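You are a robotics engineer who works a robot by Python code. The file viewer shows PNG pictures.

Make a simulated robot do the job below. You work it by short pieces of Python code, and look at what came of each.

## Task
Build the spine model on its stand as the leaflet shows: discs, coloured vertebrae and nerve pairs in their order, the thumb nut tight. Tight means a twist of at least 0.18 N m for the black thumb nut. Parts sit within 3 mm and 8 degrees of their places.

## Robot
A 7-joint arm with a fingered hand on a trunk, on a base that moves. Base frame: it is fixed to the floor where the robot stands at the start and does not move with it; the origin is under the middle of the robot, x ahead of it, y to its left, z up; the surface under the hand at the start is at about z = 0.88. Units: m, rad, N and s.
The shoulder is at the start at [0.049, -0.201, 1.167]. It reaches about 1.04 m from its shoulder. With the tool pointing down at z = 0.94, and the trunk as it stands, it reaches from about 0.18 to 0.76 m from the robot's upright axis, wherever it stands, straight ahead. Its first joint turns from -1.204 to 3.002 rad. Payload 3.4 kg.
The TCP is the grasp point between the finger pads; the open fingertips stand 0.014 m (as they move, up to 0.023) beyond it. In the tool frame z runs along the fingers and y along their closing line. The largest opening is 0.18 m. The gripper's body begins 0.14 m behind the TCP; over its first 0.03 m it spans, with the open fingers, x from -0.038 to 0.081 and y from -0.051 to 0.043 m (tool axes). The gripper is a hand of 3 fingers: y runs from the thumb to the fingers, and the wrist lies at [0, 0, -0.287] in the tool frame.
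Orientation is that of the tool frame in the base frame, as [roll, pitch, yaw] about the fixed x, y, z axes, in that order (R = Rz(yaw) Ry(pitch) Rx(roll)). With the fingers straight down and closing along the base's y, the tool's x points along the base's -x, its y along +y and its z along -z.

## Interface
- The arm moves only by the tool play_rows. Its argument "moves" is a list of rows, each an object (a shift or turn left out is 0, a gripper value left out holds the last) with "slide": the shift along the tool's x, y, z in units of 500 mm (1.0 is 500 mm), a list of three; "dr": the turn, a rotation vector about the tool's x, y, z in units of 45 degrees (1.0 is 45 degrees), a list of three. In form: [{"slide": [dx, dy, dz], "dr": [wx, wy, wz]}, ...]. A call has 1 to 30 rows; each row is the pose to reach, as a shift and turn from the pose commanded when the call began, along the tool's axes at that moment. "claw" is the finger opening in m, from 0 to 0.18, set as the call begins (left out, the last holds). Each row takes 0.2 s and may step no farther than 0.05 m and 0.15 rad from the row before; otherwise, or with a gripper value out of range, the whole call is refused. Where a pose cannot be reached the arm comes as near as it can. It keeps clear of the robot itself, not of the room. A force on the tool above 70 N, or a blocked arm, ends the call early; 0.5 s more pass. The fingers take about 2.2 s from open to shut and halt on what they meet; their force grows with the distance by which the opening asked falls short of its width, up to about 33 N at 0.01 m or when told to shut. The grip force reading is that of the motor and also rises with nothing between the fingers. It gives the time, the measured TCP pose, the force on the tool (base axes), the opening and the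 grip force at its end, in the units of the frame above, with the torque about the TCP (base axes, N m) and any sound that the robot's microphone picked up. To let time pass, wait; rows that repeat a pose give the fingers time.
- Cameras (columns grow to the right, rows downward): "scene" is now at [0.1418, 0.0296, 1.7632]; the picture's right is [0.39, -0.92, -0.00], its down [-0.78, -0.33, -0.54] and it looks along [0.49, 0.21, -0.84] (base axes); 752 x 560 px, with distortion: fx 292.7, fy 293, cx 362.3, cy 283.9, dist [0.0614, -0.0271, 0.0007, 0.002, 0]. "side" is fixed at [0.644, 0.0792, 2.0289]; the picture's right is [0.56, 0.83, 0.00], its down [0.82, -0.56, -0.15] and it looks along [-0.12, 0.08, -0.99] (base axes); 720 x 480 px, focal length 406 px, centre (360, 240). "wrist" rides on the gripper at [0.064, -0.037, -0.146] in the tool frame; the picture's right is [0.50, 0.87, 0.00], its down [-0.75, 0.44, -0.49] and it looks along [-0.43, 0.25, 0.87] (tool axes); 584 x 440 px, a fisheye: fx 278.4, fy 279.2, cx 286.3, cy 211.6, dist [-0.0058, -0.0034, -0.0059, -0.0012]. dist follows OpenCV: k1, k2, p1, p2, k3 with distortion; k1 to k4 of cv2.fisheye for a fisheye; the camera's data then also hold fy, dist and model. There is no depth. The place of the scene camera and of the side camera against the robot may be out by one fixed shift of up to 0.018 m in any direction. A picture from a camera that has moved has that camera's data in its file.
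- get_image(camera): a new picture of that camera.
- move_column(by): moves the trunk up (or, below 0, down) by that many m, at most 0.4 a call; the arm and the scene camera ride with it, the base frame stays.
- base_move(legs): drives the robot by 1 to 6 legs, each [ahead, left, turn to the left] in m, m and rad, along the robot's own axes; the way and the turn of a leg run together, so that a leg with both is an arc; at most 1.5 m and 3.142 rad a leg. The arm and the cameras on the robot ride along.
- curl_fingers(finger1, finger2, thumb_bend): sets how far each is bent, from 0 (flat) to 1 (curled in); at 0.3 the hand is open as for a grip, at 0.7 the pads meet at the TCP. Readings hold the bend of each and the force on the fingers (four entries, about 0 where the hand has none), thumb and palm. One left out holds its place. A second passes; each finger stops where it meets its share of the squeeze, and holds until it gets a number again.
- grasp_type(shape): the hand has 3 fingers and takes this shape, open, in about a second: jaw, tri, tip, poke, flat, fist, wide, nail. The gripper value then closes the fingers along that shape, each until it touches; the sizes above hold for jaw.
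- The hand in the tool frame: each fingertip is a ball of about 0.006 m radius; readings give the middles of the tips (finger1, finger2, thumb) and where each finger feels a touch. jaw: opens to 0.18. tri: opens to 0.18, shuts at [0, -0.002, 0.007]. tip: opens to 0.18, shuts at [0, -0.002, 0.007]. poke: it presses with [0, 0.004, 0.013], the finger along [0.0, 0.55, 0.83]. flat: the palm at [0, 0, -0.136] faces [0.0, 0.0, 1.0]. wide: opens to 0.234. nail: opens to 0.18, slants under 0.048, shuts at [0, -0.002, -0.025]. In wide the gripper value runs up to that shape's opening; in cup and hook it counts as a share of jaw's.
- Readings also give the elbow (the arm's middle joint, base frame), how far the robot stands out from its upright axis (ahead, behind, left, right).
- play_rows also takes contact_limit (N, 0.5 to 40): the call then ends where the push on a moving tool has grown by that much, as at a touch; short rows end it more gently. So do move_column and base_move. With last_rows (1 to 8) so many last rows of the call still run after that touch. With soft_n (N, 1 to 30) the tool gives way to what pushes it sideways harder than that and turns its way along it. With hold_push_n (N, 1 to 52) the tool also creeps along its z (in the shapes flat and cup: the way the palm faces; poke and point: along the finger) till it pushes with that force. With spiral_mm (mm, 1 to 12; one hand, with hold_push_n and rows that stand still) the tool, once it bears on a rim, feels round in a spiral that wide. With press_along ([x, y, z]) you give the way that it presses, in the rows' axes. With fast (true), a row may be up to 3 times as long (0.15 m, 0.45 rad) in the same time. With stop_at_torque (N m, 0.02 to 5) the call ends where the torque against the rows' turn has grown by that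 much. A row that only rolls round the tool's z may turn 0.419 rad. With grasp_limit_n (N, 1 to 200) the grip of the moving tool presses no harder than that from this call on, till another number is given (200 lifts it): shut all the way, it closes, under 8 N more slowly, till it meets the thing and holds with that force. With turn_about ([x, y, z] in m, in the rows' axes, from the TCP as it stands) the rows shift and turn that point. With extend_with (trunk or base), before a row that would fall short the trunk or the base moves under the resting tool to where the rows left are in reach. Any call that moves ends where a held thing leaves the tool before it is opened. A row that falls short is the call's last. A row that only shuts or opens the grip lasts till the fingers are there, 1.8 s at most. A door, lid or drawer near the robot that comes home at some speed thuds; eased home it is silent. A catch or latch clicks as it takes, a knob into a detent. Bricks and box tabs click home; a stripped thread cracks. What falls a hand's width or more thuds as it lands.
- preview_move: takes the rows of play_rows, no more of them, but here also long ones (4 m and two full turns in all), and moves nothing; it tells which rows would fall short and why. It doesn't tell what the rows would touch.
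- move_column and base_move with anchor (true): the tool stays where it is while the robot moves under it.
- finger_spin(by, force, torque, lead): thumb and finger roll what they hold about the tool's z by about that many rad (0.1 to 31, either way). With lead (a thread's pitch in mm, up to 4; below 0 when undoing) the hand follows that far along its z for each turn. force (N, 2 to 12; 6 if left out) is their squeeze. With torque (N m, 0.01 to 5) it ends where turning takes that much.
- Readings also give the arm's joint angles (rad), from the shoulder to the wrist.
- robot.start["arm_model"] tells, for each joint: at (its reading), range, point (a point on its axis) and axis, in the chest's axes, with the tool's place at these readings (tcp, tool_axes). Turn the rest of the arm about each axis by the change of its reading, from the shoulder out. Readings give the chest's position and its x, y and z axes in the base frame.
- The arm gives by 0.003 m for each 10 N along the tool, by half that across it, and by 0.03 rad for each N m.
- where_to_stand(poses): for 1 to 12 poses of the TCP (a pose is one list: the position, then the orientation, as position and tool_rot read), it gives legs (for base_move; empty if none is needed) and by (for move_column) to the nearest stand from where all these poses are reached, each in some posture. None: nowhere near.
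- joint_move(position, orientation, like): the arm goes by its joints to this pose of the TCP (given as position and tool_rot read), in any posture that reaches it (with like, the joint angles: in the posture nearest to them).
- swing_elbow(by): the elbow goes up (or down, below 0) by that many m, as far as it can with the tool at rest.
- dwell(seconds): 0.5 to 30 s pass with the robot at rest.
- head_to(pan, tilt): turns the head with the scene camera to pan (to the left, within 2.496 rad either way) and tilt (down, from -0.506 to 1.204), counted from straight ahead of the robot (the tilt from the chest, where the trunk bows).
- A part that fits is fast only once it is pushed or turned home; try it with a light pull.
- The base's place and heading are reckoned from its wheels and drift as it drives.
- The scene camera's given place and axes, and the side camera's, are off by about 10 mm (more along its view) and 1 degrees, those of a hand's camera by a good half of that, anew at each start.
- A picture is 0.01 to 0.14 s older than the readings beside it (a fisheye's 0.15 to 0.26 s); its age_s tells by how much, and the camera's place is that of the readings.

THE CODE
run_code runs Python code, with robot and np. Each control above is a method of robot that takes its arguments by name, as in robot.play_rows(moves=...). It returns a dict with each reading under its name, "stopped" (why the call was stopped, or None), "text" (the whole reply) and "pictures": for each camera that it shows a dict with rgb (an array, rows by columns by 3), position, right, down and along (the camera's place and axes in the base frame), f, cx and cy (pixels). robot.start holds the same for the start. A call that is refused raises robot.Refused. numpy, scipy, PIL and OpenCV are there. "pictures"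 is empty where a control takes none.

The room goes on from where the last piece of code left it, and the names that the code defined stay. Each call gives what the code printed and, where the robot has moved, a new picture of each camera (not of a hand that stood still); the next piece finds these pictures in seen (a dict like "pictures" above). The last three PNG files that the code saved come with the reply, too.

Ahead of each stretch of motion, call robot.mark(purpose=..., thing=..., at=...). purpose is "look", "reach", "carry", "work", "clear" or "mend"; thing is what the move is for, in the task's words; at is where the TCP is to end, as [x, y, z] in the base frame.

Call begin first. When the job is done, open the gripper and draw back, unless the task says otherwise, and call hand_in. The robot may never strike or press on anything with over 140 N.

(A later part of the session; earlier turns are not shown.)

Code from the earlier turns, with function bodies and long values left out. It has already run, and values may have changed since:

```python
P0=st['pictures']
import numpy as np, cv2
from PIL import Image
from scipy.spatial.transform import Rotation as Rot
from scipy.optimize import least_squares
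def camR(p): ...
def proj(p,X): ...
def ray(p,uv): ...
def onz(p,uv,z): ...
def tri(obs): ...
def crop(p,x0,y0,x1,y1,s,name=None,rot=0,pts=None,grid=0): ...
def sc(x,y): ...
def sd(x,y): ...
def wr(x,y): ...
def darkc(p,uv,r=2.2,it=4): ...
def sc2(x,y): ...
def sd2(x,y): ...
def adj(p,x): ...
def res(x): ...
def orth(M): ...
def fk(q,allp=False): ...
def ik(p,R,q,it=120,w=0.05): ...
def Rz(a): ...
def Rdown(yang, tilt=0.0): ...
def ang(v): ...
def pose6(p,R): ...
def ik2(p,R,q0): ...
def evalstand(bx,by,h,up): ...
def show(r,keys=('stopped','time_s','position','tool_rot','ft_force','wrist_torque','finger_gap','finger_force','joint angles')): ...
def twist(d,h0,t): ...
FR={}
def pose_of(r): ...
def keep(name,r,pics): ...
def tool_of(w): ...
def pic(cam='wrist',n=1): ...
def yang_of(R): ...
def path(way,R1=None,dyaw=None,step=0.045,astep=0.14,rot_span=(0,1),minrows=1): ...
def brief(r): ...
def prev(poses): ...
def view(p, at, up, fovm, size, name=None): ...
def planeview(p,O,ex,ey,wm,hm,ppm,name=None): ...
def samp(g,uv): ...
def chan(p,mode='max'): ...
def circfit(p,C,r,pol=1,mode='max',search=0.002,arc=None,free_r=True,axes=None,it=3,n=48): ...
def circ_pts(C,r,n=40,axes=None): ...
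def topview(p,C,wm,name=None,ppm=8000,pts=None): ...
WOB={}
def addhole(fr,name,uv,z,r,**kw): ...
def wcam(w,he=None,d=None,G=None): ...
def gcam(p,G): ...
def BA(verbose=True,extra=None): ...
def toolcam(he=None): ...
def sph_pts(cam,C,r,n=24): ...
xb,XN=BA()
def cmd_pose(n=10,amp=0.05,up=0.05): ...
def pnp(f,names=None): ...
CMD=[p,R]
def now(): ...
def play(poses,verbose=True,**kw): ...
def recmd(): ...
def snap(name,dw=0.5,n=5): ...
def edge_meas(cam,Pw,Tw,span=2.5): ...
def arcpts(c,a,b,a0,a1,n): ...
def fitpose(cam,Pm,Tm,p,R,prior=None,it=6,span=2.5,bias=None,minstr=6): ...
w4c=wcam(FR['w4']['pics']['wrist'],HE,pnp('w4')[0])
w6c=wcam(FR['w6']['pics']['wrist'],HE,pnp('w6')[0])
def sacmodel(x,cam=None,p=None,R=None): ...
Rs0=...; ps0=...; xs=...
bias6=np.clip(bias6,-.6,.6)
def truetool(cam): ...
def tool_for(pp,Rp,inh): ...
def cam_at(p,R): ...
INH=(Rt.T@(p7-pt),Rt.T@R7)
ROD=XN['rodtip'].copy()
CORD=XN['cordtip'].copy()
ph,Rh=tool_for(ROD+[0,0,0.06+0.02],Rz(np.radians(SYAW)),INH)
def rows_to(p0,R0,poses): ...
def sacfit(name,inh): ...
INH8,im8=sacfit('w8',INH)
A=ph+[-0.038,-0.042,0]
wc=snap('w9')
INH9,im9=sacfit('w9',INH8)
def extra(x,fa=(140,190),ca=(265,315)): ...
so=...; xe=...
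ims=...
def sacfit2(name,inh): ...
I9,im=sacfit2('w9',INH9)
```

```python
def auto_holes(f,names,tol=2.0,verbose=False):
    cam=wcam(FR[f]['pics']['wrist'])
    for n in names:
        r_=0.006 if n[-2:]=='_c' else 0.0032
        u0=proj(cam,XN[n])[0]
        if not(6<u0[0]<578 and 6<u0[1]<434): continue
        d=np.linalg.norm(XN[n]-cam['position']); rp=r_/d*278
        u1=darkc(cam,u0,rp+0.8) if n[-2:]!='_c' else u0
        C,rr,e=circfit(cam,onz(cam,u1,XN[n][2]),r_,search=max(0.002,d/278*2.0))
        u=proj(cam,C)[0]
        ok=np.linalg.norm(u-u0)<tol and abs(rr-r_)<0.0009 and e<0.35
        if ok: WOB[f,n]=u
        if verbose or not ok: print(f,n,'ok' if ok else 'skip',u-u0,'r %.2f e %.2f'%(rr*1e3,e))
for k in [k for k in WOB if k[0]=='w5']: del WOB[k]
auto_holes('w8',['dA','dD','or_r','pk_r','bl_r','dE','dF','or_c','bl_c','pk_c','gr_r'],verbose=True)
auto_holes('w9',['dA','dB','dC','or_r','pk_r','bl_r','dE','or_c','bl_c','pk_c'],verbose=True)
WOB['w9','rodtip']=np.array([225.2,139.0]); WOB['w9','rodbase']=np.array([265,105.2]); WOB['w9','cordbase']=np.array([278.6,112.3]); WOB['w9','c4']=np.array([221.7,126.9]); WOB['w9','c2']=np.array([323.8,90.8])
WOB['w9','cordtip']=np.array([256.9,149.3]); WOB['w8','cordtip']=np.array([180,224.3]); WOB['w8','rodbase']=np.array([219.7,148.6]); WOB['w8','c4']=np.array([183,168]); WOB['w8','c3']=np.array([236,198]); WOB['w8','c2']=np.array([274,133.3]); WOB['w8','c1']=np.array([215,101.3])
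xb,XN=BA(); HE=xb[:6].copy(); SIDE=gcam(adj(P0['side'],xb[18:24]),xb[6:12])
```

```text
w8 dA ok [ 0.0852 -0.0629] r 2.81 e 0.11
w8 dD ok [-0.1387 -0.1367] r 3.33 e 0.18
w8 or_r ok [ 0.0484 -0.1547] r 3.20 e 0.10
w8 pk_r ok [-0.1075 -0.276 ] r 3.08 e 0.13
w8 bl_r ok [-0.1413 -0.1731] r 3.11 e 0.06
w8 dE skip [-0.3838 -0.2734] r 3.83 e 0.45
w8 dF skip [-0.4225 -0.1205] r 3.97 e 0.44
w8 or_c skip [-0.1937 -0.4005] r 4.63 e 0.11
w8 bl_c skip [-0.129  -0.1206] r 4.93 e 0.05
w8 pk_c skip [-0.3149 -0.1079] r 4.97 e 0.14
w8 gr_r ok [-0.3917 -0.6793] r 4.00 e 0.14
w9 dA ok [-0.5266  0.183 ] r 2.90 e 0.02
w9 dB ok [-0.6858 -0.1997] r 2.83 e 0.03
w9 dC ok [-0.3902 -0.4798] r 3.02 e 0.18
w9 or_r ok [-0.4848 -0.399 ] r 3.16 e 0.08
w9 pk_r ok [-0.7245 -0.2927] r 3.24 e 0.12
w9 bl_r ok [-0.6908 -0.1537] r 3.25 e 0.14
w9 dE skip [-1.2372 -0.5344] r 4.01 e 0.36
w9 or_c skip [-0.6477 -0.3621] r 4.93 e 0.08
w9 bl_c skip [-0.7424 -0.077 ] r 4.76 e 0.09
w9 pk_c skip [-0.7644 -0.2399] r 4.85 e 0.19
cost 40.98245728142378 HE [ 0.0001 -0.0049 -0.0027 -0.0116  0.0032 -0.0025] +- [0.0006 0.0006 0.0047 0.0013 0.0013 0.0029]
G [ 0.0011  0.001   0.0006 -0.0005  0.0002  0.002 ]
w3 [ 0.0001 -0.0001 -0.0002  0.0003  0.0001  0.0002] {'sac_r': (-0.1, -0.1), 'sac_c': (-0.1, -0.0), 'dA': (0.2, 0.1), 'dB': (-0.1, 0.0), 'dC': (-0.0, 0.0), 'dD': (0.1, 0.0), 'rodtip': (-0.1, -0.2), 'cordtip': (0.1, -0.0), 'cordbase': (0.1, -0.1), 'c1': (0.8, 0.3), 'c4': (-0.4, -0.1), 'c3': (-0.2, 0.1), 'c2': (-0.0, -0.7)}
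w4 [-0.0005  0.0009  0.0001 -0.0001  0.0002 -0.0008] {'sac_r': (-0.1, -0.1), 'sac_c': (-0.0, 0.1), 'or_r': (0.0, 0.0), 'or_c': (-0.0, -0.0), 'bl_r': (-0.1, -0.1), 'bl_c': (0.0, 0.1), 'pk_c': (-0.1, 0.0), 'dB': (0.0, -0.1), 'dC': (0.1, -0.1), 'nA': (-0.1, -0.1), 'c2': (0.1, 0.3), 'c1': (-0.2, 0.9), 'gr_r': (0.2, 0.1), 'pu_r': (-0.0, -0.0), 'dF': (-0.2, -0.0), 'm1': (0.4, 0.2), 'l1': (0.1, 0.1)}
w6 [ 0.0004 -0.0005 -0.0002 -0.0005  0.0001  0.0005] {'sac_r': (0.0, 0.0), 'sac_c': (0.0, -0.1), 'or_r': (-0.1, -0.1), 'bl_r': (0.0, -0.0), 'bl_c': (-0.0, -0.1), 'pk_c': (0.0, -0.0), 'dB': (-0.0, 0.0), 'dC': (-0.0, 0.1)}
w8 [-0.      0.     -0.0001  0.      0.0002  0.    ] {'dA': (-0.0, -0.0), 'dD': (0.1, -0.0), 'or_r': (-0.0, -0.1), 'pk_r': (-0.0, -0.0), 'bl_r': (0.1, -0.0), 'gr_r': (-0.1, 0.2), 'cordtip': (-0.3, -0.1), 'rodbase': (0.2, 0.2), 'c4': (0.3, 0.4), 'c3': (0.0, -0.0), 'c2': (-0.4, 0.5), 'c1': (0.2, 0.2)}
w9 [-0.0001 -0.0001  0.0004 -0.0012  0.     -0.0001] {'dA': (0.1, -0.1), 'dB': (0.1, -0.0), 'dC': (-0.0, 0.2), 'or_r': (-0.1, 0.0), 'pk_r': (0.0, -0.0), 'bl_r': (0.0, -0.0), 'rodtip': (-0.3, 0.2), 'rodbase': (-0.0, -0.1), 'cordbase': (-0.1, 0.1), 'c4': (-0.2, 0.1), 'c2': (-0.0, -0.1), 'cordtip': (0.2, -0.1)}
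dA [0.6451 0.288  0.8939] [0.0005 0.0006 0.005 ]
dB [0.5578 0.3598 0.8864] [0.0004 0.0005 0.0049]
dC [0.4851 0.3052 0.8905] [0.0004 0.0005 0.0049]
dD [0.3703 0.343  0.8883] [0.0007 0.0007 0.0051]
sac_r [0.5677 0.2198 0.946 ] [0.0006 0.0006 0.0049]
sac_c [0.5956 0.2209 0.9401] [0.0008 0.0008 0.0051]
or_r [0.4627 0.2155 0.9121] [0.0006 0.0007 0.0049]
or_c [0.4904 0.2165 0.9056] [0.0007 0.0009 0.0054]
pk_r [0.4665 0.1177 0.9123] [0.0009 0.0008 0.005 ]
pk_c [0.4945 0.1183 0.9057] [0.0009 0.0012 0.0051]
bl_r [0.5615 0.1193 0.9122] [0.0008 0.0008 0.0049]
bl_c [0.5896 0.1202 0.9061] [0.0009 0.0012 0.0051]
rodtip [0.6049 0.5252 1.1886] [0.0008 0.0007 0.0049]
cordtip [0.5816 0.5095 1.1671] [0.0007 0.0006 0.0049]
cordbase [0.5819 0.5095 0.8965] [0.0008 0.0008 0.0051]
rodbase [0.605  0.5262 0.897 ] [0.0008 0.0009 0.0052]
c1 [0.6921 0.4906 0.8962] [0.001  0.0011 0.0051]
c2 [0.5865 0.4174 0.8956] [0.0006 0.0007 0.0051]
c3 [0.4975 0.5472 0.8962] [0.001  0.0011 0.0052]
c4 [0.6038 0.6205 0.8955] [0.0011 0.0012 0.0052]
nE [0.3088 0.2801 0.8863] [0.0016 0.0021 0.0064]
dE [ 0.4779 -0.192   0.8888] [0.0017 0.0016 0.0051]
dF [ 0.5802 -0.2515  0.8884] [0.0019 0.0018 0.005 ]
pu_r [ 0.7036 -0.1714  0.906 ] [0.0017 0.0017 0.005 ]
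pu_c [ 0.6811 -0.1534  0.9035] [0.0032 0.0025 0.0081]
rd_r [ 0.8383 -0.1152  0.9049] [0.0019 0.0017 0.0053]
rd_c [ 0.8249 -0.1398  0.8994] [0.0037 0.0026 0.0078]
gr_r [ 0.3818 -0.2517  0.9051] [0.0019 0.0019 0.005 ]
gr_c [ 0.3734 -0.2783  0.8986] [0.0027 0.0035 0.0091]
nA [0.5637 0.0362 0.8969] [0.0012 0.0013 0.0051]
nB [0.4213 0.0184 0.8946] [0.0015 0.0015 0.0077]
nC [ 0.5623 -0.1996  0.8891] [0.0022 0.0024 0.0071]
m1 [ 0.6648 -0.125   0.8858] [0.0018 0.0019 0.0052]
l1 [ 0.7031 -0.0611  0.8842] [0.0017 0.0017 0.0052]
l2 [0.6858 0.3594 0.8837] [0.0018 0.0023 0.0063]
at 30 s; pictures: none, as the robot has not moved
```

```python
def fcam(f):
    frs=sorted({ff for ff,_ in WOB})
    d=xb[24+6*frs.index(f):30+6*frs.index(f)] if f in frs and len(xb)>=30+6*frs.index(f) else None
    return wcam(FR[f]['pics']['wrist'],HE,d)
xe[2]=0.0225
Ia,_=sacfit('w9',INH9); Ib,_=sacfit2('w9',I9)
def avg_pose(a,b): return (a[0]+b[0])/2,orth(a[1]+b[1])
INH=avg_pose(Ia,Ib)
c9=wcam(FR['w9']['pics']['wrist']); print('rod in raw w9',onz(c9,WOB['w9','rodtip'],1.1886),'in adjusted',onz(fcam('w9'),WOB['w9','rodtip'],1.1886),onz(fcam('w9'),WOB['w9','cordtip'],1.167))
ROD=np.array([0.6049,0.5254,1.1886]); SYAW=-145.4; CORD=ROD+0.028*np.array([np.cos(np.radians(SYAW)),np.sin(np.radians(SYAW)),0]); CORD[2]=1.167; print(CORD)
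def cmd_for(ptrue,Rtrue,f):
    pt,Rt=tool_of(FR[f]['pics']['wrist']); pc,Rc=FR[f]['cmd']
    return np.array(ptrue)+(pc-pt),Rc@Rt.T@Rtrue
def part_world(f,inh):
    pt,Rt=tool_of(FR[f]['pics']['wrist']); return pt+Rt@inh[0],Rt@inh[1]
RS=Rz(np.radians(SYAW))
ph,Rh=cmd_for(*tool_for(ROD+[0,0,0.06+0.010],RS,INH),'w9'); print(ph)
r=play(path([ph+[-0.004,-0.004,0.008],ph],Rh,step=0.02))
wc=snap('w10'); Ia,_=sacfit('w10',Ia); Ib,im=sacfit2('w10',Ib); INH=avg_pose(Ia,Ib)
pw,Rw=part_world('w10',INH); print('foot-rod',(pw+Rw@[0,0,-0.06]-ROD)*1e3,'axis',Rw[:,2],'yaw',ang(Rw[:,0]))
crop(wc,220,40,380,240,6,'a.png',grid=10,pts=proj(wc,[ROD,CORD,XN['rodbase'],XN['cordbase']]+[XN['c'+c] for c in '1234']+[ROD-[0,0,z] for z in np.arange(0.1,0.29,0.02)]))
```

```text
in hand [-0.5605 -8.0424 -5.2395] axis [-0.0038 -0.0553 -0.9985] x [-0.0157  0.9984 -0.0552] foot [-0.3331 -4.7261 54.6684] 0.14276374591783203
in hand [-0.5381 -8.0387 -5.7906] axis [-0.0123 -0.0397 -0.9991] x [-0.0162  0.9991 -0.0395] foot [ 0.1983 -5.6548 54.1575] 0.20452508632159203 [0.046  0.0537 0.135  1.6352 2.433  1.1973]
rod in raw w9 [0.6051 0.5249 1.1886] in adjusted [0.605  0.5249 1.1886] [0.5816 0.5098 1.167 ]
[0.5819 0.5095 1.167 ]
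[0.5989 0.5196 1.2537]
t 31.5 stop: None | p [0.5993 0.5198 1.2535] yang -144.4 z [ 0.0407  0.0352 -0.9986] F [0.0, 0.6, -1.6] M [0.02, 0.01, -0.04] gap 0.0391 ff 8.9 [6.0, 6.1, 0.0, 0.0, 11.9, 0.0] q [-0.506, 2.367, 0.653, 1.429, 2.192, -1.587, -2.239]
   > touch: [[0.0182, 0.0077, 0.005], [-0.02, 0.0062, 0.006], [-0.0005, -0.023, 0.006]]
w10 cam-cmd [-0.0196  0.1898 -0.5766] [ 2.8185 -1.5407 -0.0651] read-cmd [ 0.2591  0.1165 -0.5085] ['mean force: [-0.3, 0.11, -1.6]']
in hand [-0.3675 -8.1544 -5.7528] axis [-0.0075 -0.0505 -0.9987] x [-0.0159  0.9986 -0.0503] foot [ 0.0838 -5.1261 54.1691] 0.14674139690899654
in hand [-0.303  -8.2238 -6.3725] axis [-0.0168 -0.0386 -0.9991] x [-0.0162  0.9991 -0.0383] foot [ 0.7039 -5.9068 53.5742] 0.16681476172484058 [0.0504 0.0512 0.1199 1.5452 2.1794 1.2657]
foot-rod [ 0.9409 -0.8535 11.0318] axis [-0.0117  0.0005  0.9999] yaw -145.44553350021826
at 32 s; pictures: scene, wrist, side, a.png
```

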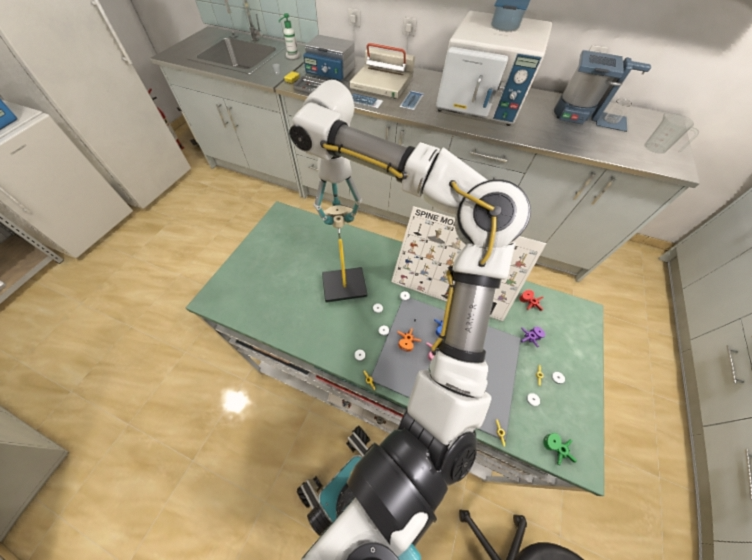

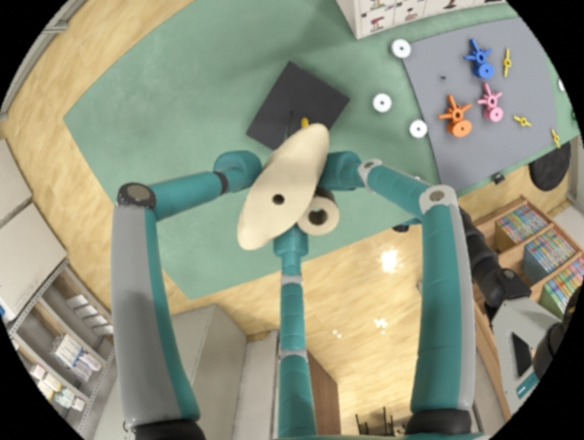

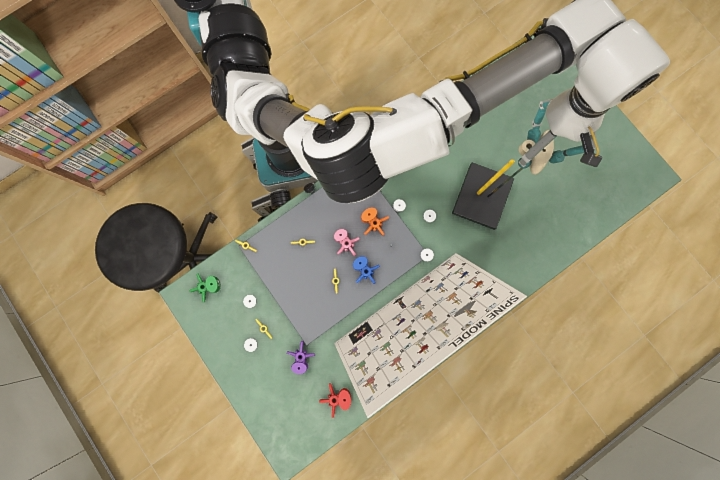

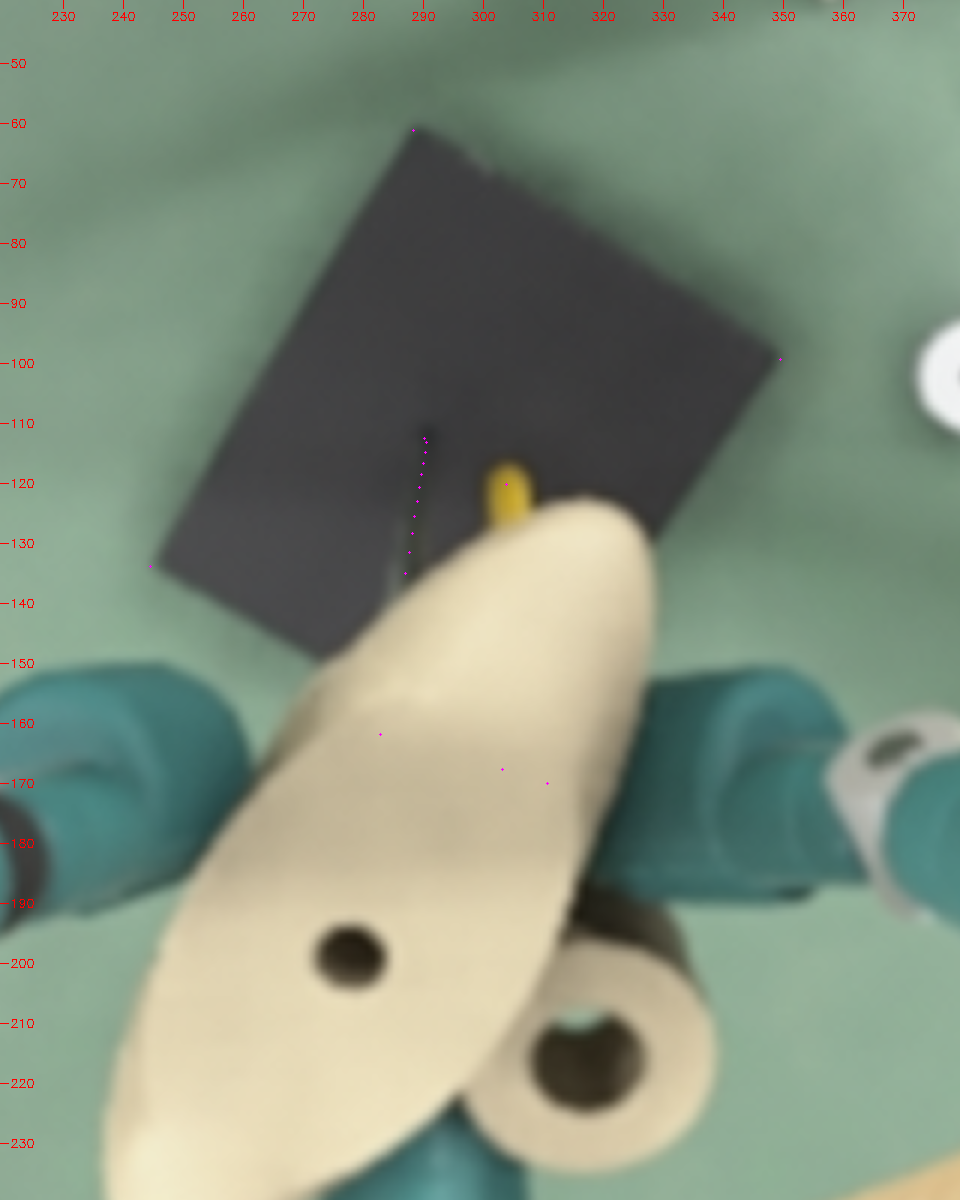

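```python
def line(p1,steps,R1=None,lat_first=True):
    """vertical descent by the given steps, with the sideways trim and turn done in the first row"""
    p0,R0=now(); R1=R0 if R1 is None else R1; z=p0[2]-np.cumsum(steps)
    return [(np.array([p1[0],p1[1],zz]),R1) for zz in z]
ph,Rh=cmd_for(*tool_for(ROD+[0.0002,-0.0003,0.06+0.010],RS,INH),'w10'); print(ph-CMD[0])
robot.mark(purpose='carry',thing='sacrum',at=[ph[0],ph[1],1.056])
r=play(line(ph,[0.003,0.003]+[0.0015]*8+[0.003]*2,Rh),contact_limit=3)
wc=snap('w11'); Ia,_=sacfit('w11',Ia); Ib,im=sacfit2('w11',Ib)
```

```text
[-0.0001  0.0005 -0.001 ]
t 34.8 stop: None | p [0.5984 0.5207 1.2289] yang -144.5 z [ 0.0298  0.0298 -0.9991] F [-0.3, -0.5, -1.3] M [0.03, 0.02, -0.02] gap 0.0391 ff 8.4 [6.0, 6.3, 0.1, 0.0, 12.0, 0.1] q [-0.522, 2.344, 0.642, 1.47, 2.178, -1.55, -2.224]
   > touch: [[0.0176, 0.0063, 0.0062], [-0.0192, 0.0073, 0.0058], [-0.0001, -0.0231, 0.0065]]
w11 cam-cmd [ 0.0829 -2.1678  1.054 ] [-2.1476 -0.6126  0.3663] read-cmd [-0.5302  0.7952 -0.8085] ['mean force: [-0.26, 0.34, -1.14]']
in hand [-0.3893 -8.1688 -5.8052] axis [-0.0089 -0.0505 -0.9987] x [-0.0149  0.9986 -0.0503] foot [ 0.1441 -5.141  54.1159] 0.14303736529320193
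in hand [-0.2812 -8.2662 -6.4889] axis [-0.0172 -0.037  -0.9992] x [-0.0163  0.9992 -0.0367] foot [ 0.7517 -6.0453 53.461 ] 0.18213329567890243 [0.0475 0.049  0.1108 1.4293 2.2558 1.3233]
at 35 s; pictures: scene, wrist, side
```

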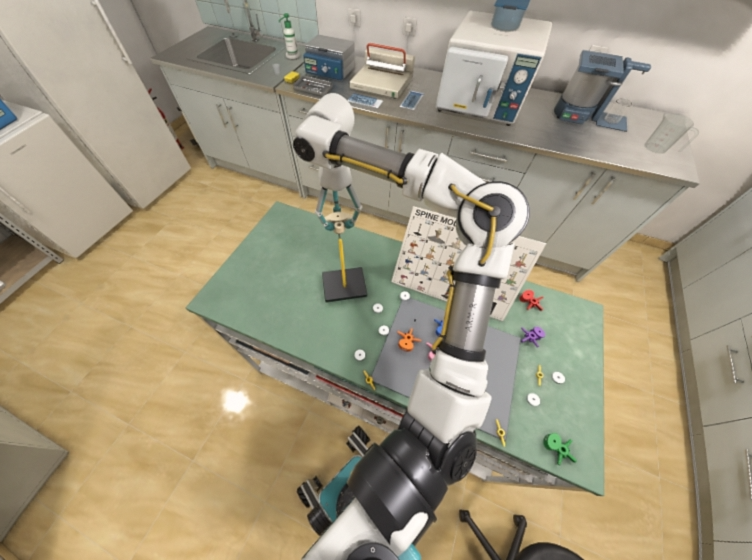

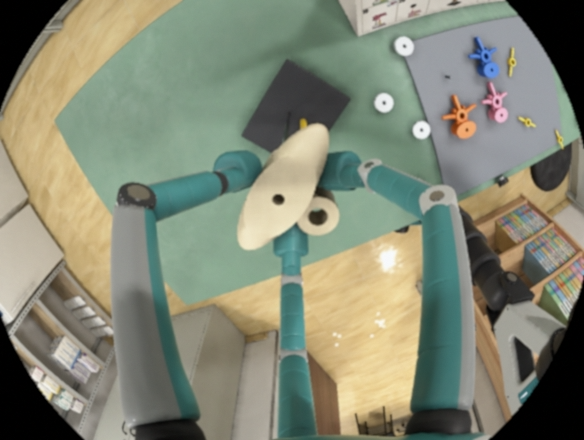

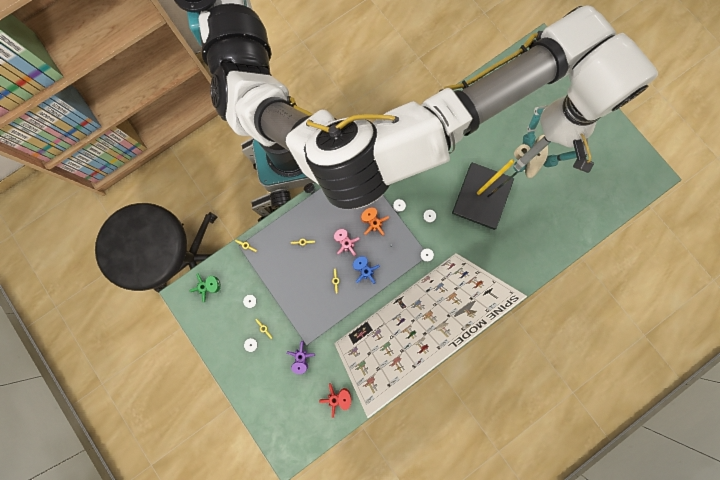

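```python
r=play(line(CMD[0],[0.005]*7+[0.002]*7+[0.004]*3),contact_limit=3.5)
wc=snap('w12'); Ia,im=sacfit('w12',Ia)
crop(wc,220,90,380,260,6,'a.png',grid=10,pts=proj(wc,[ROD,CORD]))
```

```text
t 39.1 stop: None | p [0.6    0.5219 1.169 ] yang -144.5 z [ 0.0298  0.0298 -0.9991] F [-0.2, 0.1, -1.5] M [0.0, -0.06, 0.02] gap 0.0391 ff 9.5 [6.0, 6.2, 0.0, 0.0, 11.8, 0.0] q [-0.555, 2.3, 0.592, 1.576, 2.129, -1.429, -2.183]
   > touch: [[0.018, 0.0073, 0.0056], [-0.0185, 0.0067, 0.0062], [0.0005, -0.0227, 0.0054]]
w12 cam-cmd [-0.1487  0.2323  0.9676] [-1.4521 -0.7851  1.9771] read-cmd [1.0698 1.6952 0.1915] ['mean force: [-0.15, 0.06, -1.06]']
in hand [-0.4356 -8.2055 -5.6249] axis [-0.0062 -0.0541 -0.9985] x [-0.0144  0.9984 -0.054 ] foot [-0.0622 -4.958  54.286 ] 0.16623813955336558
at 40 s; pictures: scene, wrist, side, a.png
```

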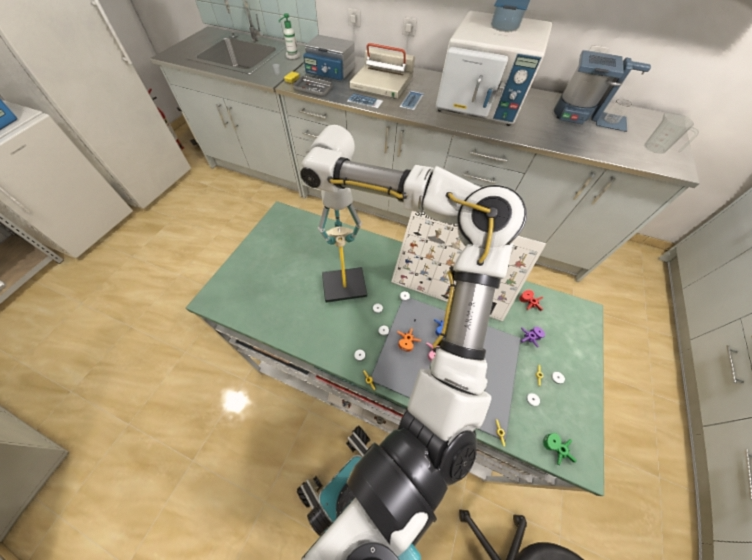

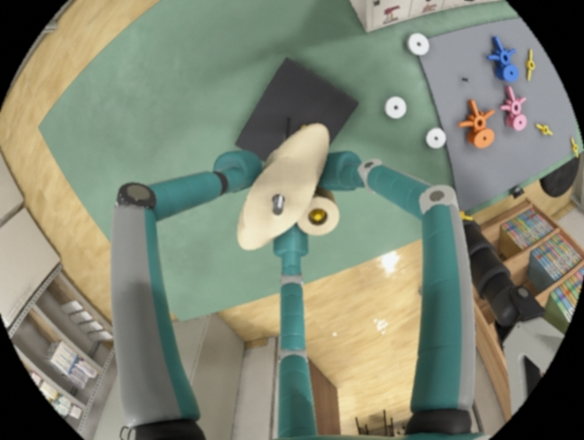

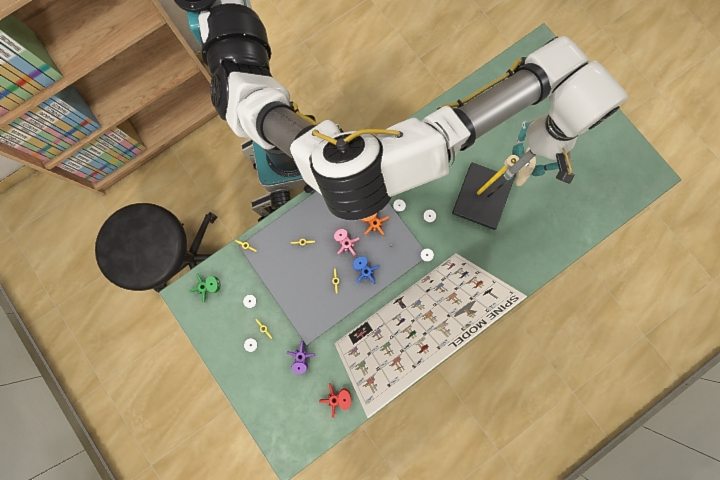

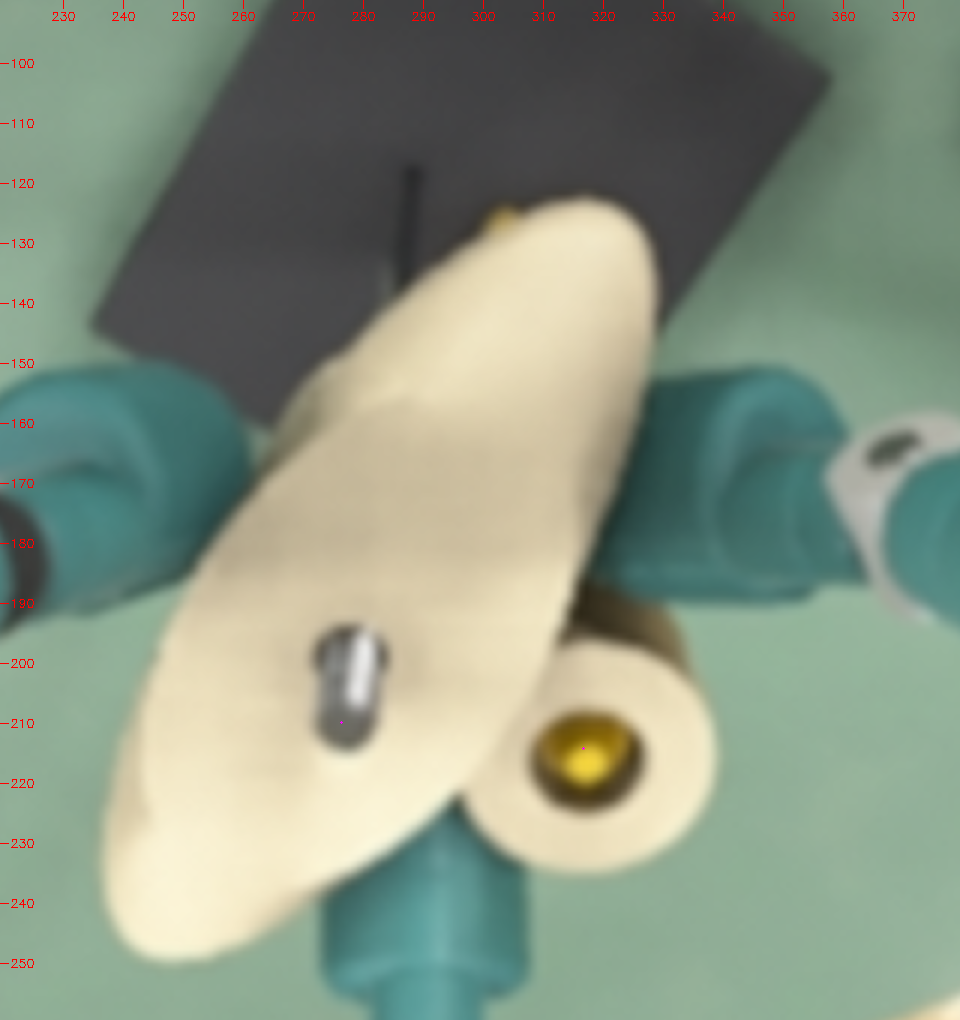

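```python
def lean_rows(piv_t,axis_t,angle,dz,n):
    p0,R0=now(); pv=p0+R0@piv_t; out=[]
    for k in range(1,n+1):
        f=k/n; R=R0@Rot.from_rotvec(np.array(axis_t)*angle*f).as_matrix(); out.append((pv-[0,0,dz*f]-R@piv_t,R))
    return out
piv=np.array([-0.009,-0.008,0.006]); ax=np.array([-0.533,0.846,0])
for sgn in (1,-1):
    e=lean_rows(piv,ax,sgn*np.radians(23),0.08,16)[-1]; up=e[1].T@[0,0,1]; print(sgn,'up in tool',up)
    if up[0]<0: S=sgn
ps=lean_rows(piv,ax,S*np.radians(23),0.08,16)
pe,Re=ps[-1]; print(pe,Re[:,2]); print(prev(ps+[(pe-[0,0,0.13],Re)]))
for nm,Pt in (('rod',ROD),('cord',CORD)):
    for zt in (-0.05,-0.1,-0.14,-0.19):
        a=Re.T@(Pt-pe); u=Re.T@[0,0,1]; print(nm,a+u*(zt-a[2])/u[2],end=' ')
    print()
r=play(ps,contact_limit=5,claw=0.0,grasp_limit_n=4.5)
wc=snap('w13',dw=0)
```

```text
1 up in tool [ 0.3216  0.1677 -0.9319]
-1 up in tool [-0.3389 -0.2484 -0.9074]
[0.5991 0.5189 1.0836] [ 0.0028  0.4202 -0.9074]
every row is in reach
fingertips at the last pose, as now bent (base frame): [[0.601, 0.502, 0.938], [0.579, 0.53, 0.952], [0.621, 0.536, 0.954]]
rod [-0.0211 -0.0226 -0.05  ] rod [-0.0397 -0.0363 -0.1   ] rod [-0.0547 -0.0473 -0.14  ] rod [-0.0734 -0.061  -0.19  ] 
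cord [-0.0204  0.0063 -0.05  ] cord [-0.039  -0.0074 -0.1   ] cord [-0.054  -0.0183 -0.14  ] cord [-0.0727 -0.032  -0.19  ] 
t 43.4 stop: None | p [0.5994 0.5176 1.0845] yang -146.8 z [ 0.0021  0.417  -0.9089] F [-0.2, 0.3, -0.2] M [-0.1, 0.02, 0.01] gap 0.0398 ff 4.3 [3.8, 2.8, 0.0, 0.0, 6.2, 0.0] q [-0.38, 1.869, 0.428, 1.972, 1.756, -1.045, -2.049]
   > touch: [[0.0198, 0.008, 0.0066], [-0.0195, 0.0073, 0.0068], [-0.0005, -0.0229, 0.0062]]
w13 cam-cmd [-0.2902 -0.7426  0.6969] [-2.1526  0.426  -2.5939] read-cmd [ 0.3471 -1.2764  0.9486] []
at 43 s; pictures: scene, wrist, side
```

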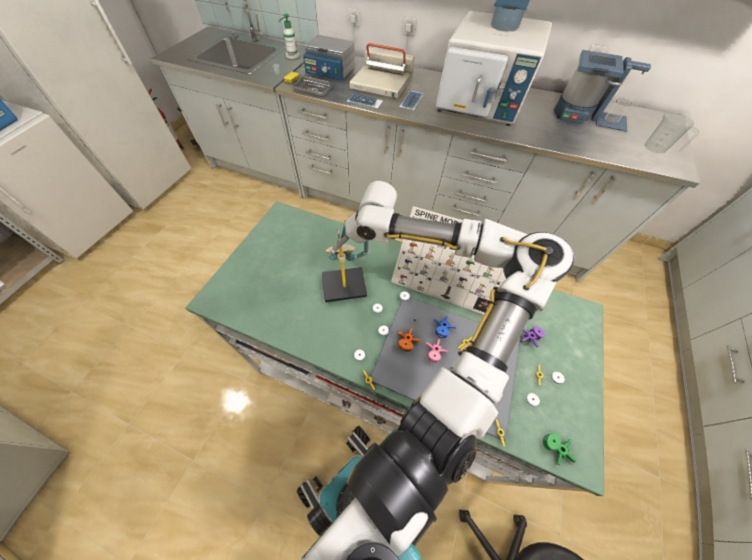

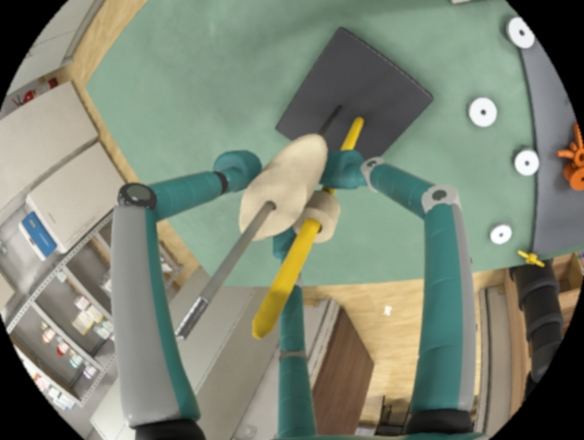

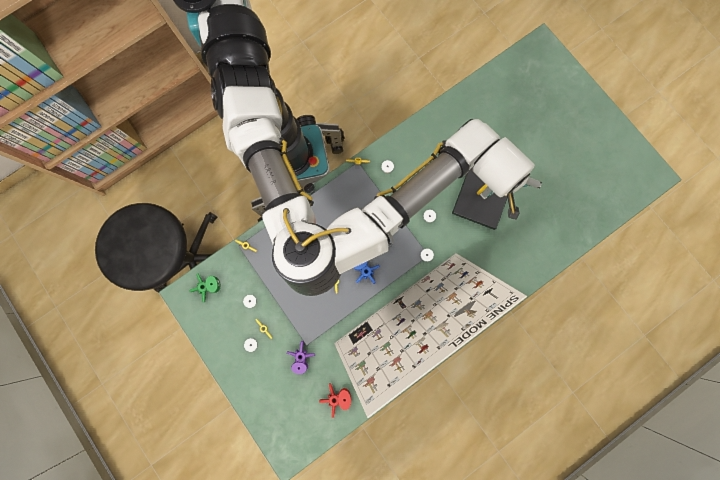

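```python
def z_on_line(cam,uv,xy):
    d=ray(cam,uv)[0]; o=cam['position']; t=(np.array(xy[:2])-o[:2])@d[:2]/(d[:2]@d[:2]); P=o+t*d; return P[2],(P[:2]-np.array(xy[:2]))*1e3
crop(wc,225,120,365,260,6,'a.png',grid=10,pts=proj(wc,[ROD-[0,0,z] for z in np.arange(0,0.29,0.005)]))
print(z_on_line(wc,(272.5,205),ROD))
ztop=z_on_line(wc,(272.5,205),ROD)[0]; D=ztop-0.956; print(D)
robot.mark(purpose='carry',thing='sacrum',at=[CMD[0][0],CMD[0][1],CMD[0][2]-D])
n=int((D-0.008)/0.005)
r=play(line(CMD[0],[0.005]*n),contact_limit=4)
wc=snap('w14',dw=0)
```

```text
(np.float64(1.0938438413191711), array([-1.7166, -1.2253]))
0.13784384131917116
t 48.9 stop: None | p [0.6005 0.518  0.9577] yang -146.9 z [ 0.0025  0.417  -0.9089] F [0.4, 0.3, -0.4] M [-0.03, 0.0, 0.03] gap 0.0398 ff 4.4 [3.2, 2.9, 0.0, 0.0, 6.5, 0.0] q [-0.614, 1.871, 0.339, 1.99, 1.56, -0.763, -1.972]
   > touch: [[0.0197, 0.0084, 0.0073], [-0.0198, 0.0089, 0.0071], [-0.001, -0.0231, 0.0058]]
w14 cam-cmd [-0.5817 -0.465   0.7958] [-3.4237  2.081  -1.5622] read-cmd [ 1.4471 -0.8764 -0.8514] []
at 49 s; pictures: scene, wrist, side, a.png
```

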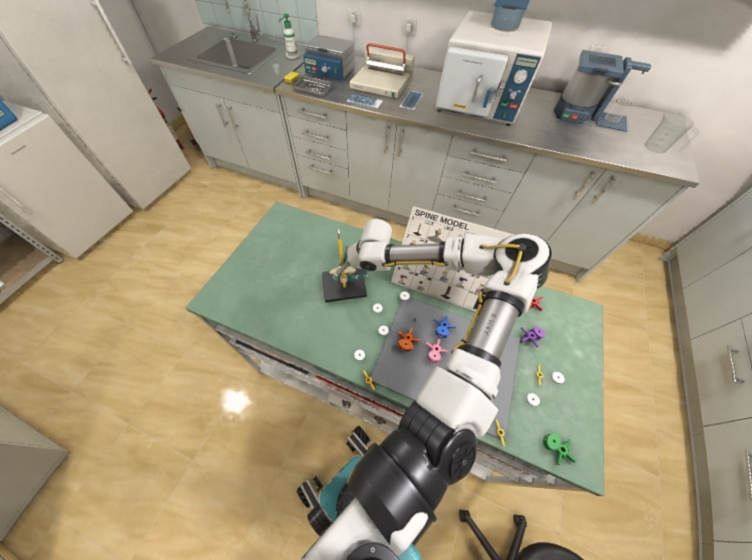

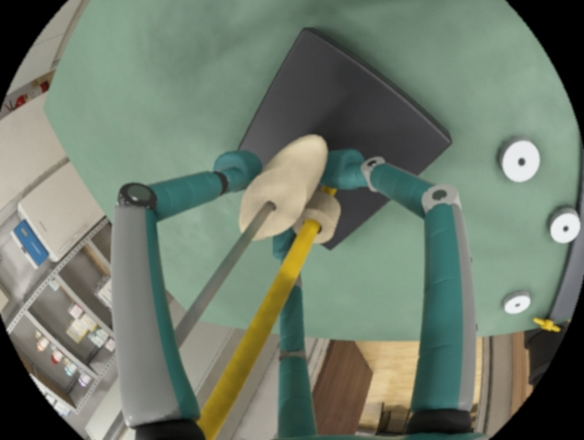

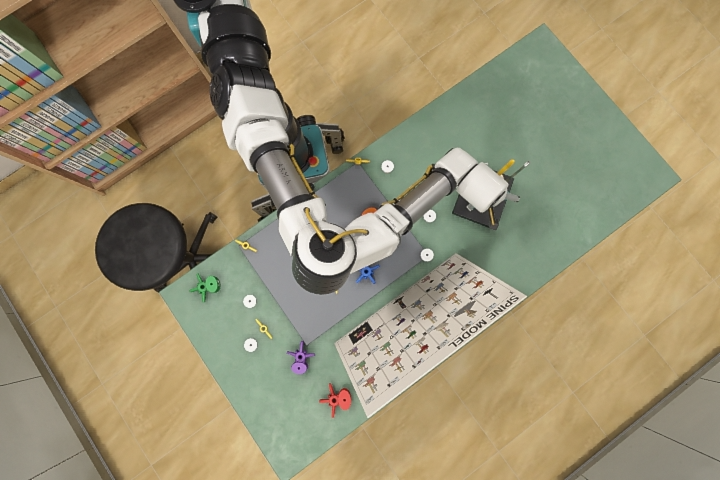

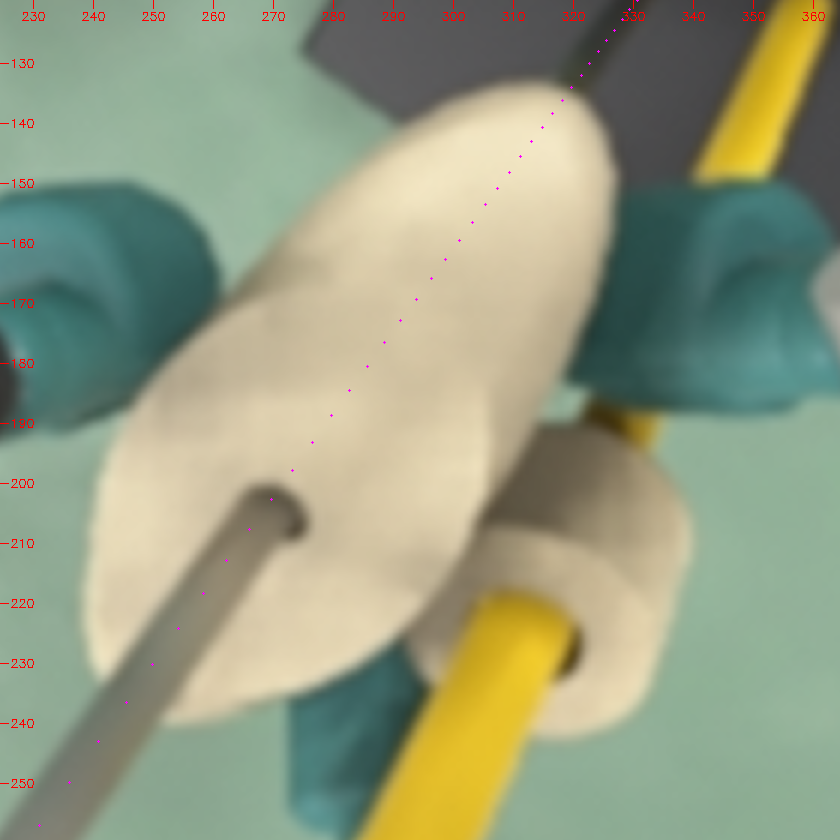

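```python
r=play(line(CMD[0],[0.003,0.003]+[0.0015]*8),contact_limit=2.5)
wc=snap('w15'); print(z_on_line(wc,(269.7,205),ROD))
crop(wc,225,120,365,260,6,'a.png',grid=10)
```

```text
t 51.2 stop: stopped in row 9: the force on the tool changed by as much as was asked; the commanded pose now lies on the row's line, as far along as the tool got | p [0.5994 0.5188 0.9465] yang -147.0 z [ 0.0072  0.4189 -0.908 ] F [1.3, 0.8, 0.0] M [-0.04, 0.01, 0.02] gap 0.0399 ff 4.7 [3.0, 2.8, 0.1, 0.0, 6.4, 0.0] q [-0.648, 1.88, 0.333, 1.986, 1.539, -0.726, -1.96]
   > touch: [[0.02, 0.0079, 0.0065], [-0.0207, 0.0071, 0.0076], [-0.001, -0.0229, 0.0056]]
   > stopped in row 9: the force on the tool changed by as much as was asked; the commanded pose now lies on the row's line, as far along as the tool got
   cmd now [0.5992 0.519  0.9465] [ 0.0039  0.4196 -0.9077] yang -146.78 24
w15 cam-cmd [-0.409   0.3255  0.626 ] [ 0.1016  0.1815 -1.6443] read-cmd [ 0.2256 -0.1818  0.0066] ['mean force: [0.73, 0.52, 0.53]']
(np.float64(0.9589800297976386), array([-0.1069, -0.0743]))
at 52 s; pictures: scene, wrist, side, a.png
```

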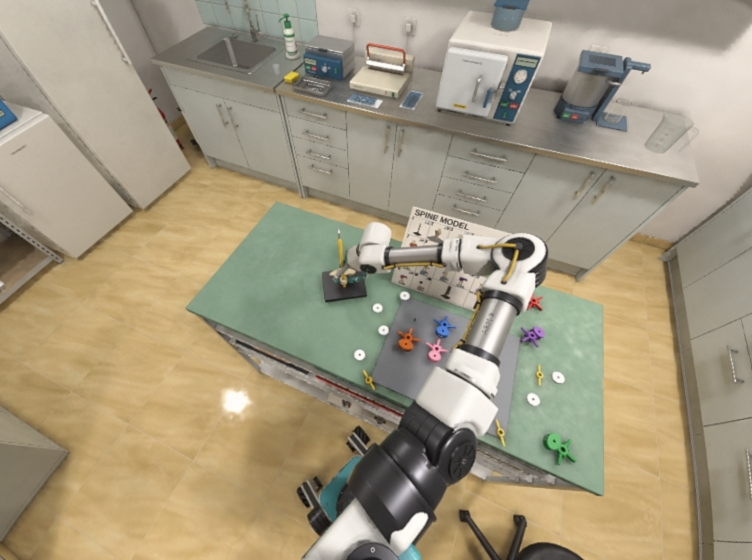

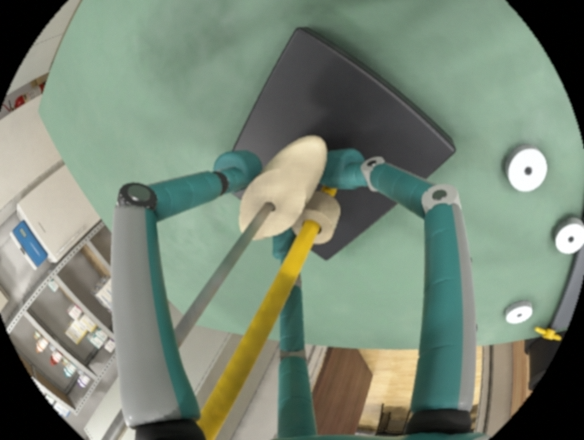

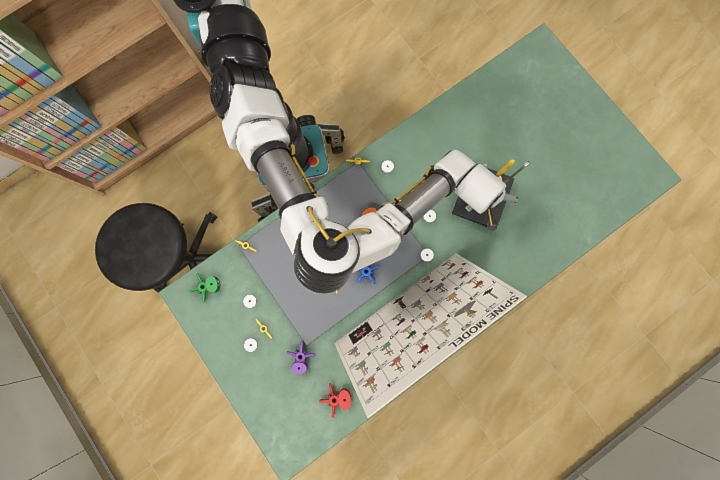

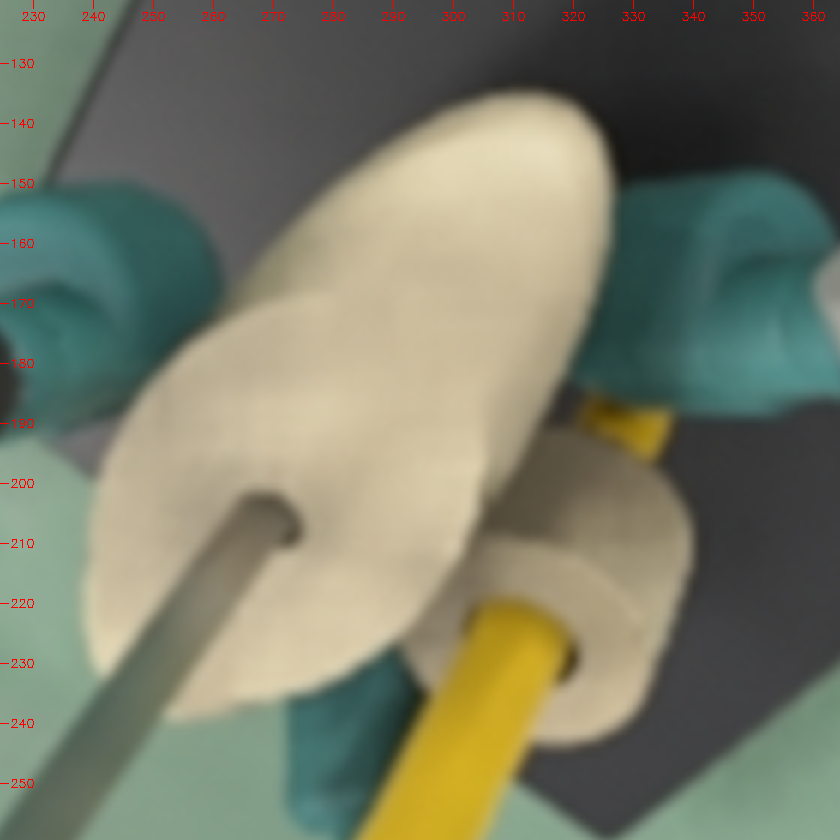

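```python
w=pic('wrist',8); wc=wcam(w)
ims=[view(wc,XN[n],[0,0,1],0.07,500) for n in ('dB','dC','dD')]
w6c=fcam('w6'); w14=wcam(FR['w13']['pics']['wrist'])
ims2=[view(w14,XN['dA'],[0,0,1],0.07,500),view(wcam(FR['w7']['pics']['wrist']),XN['dA'],[0,0,1],0.07,500),view(wc,XN['nE'],[0,0,1],0.1,500)]
Image.fromarray(np.vstack([np.hstack(ims),np.hstack(ims2)])).save('a.png')
for n in ('dB','dC','dD'):
    d=XN[n]-wc['position']; print(n,np.linalg.norm(d),np.degrees(np.arcsin(-d[2]/np.linalg.norm(d))))
```

```text
dB 0.22775742974590038 54.23787969833197
dC 0.2877296150689465 38.91198877157754
dD 0.3619973095890532 30.337495059976344
at 52 s; pictures: a.png
```

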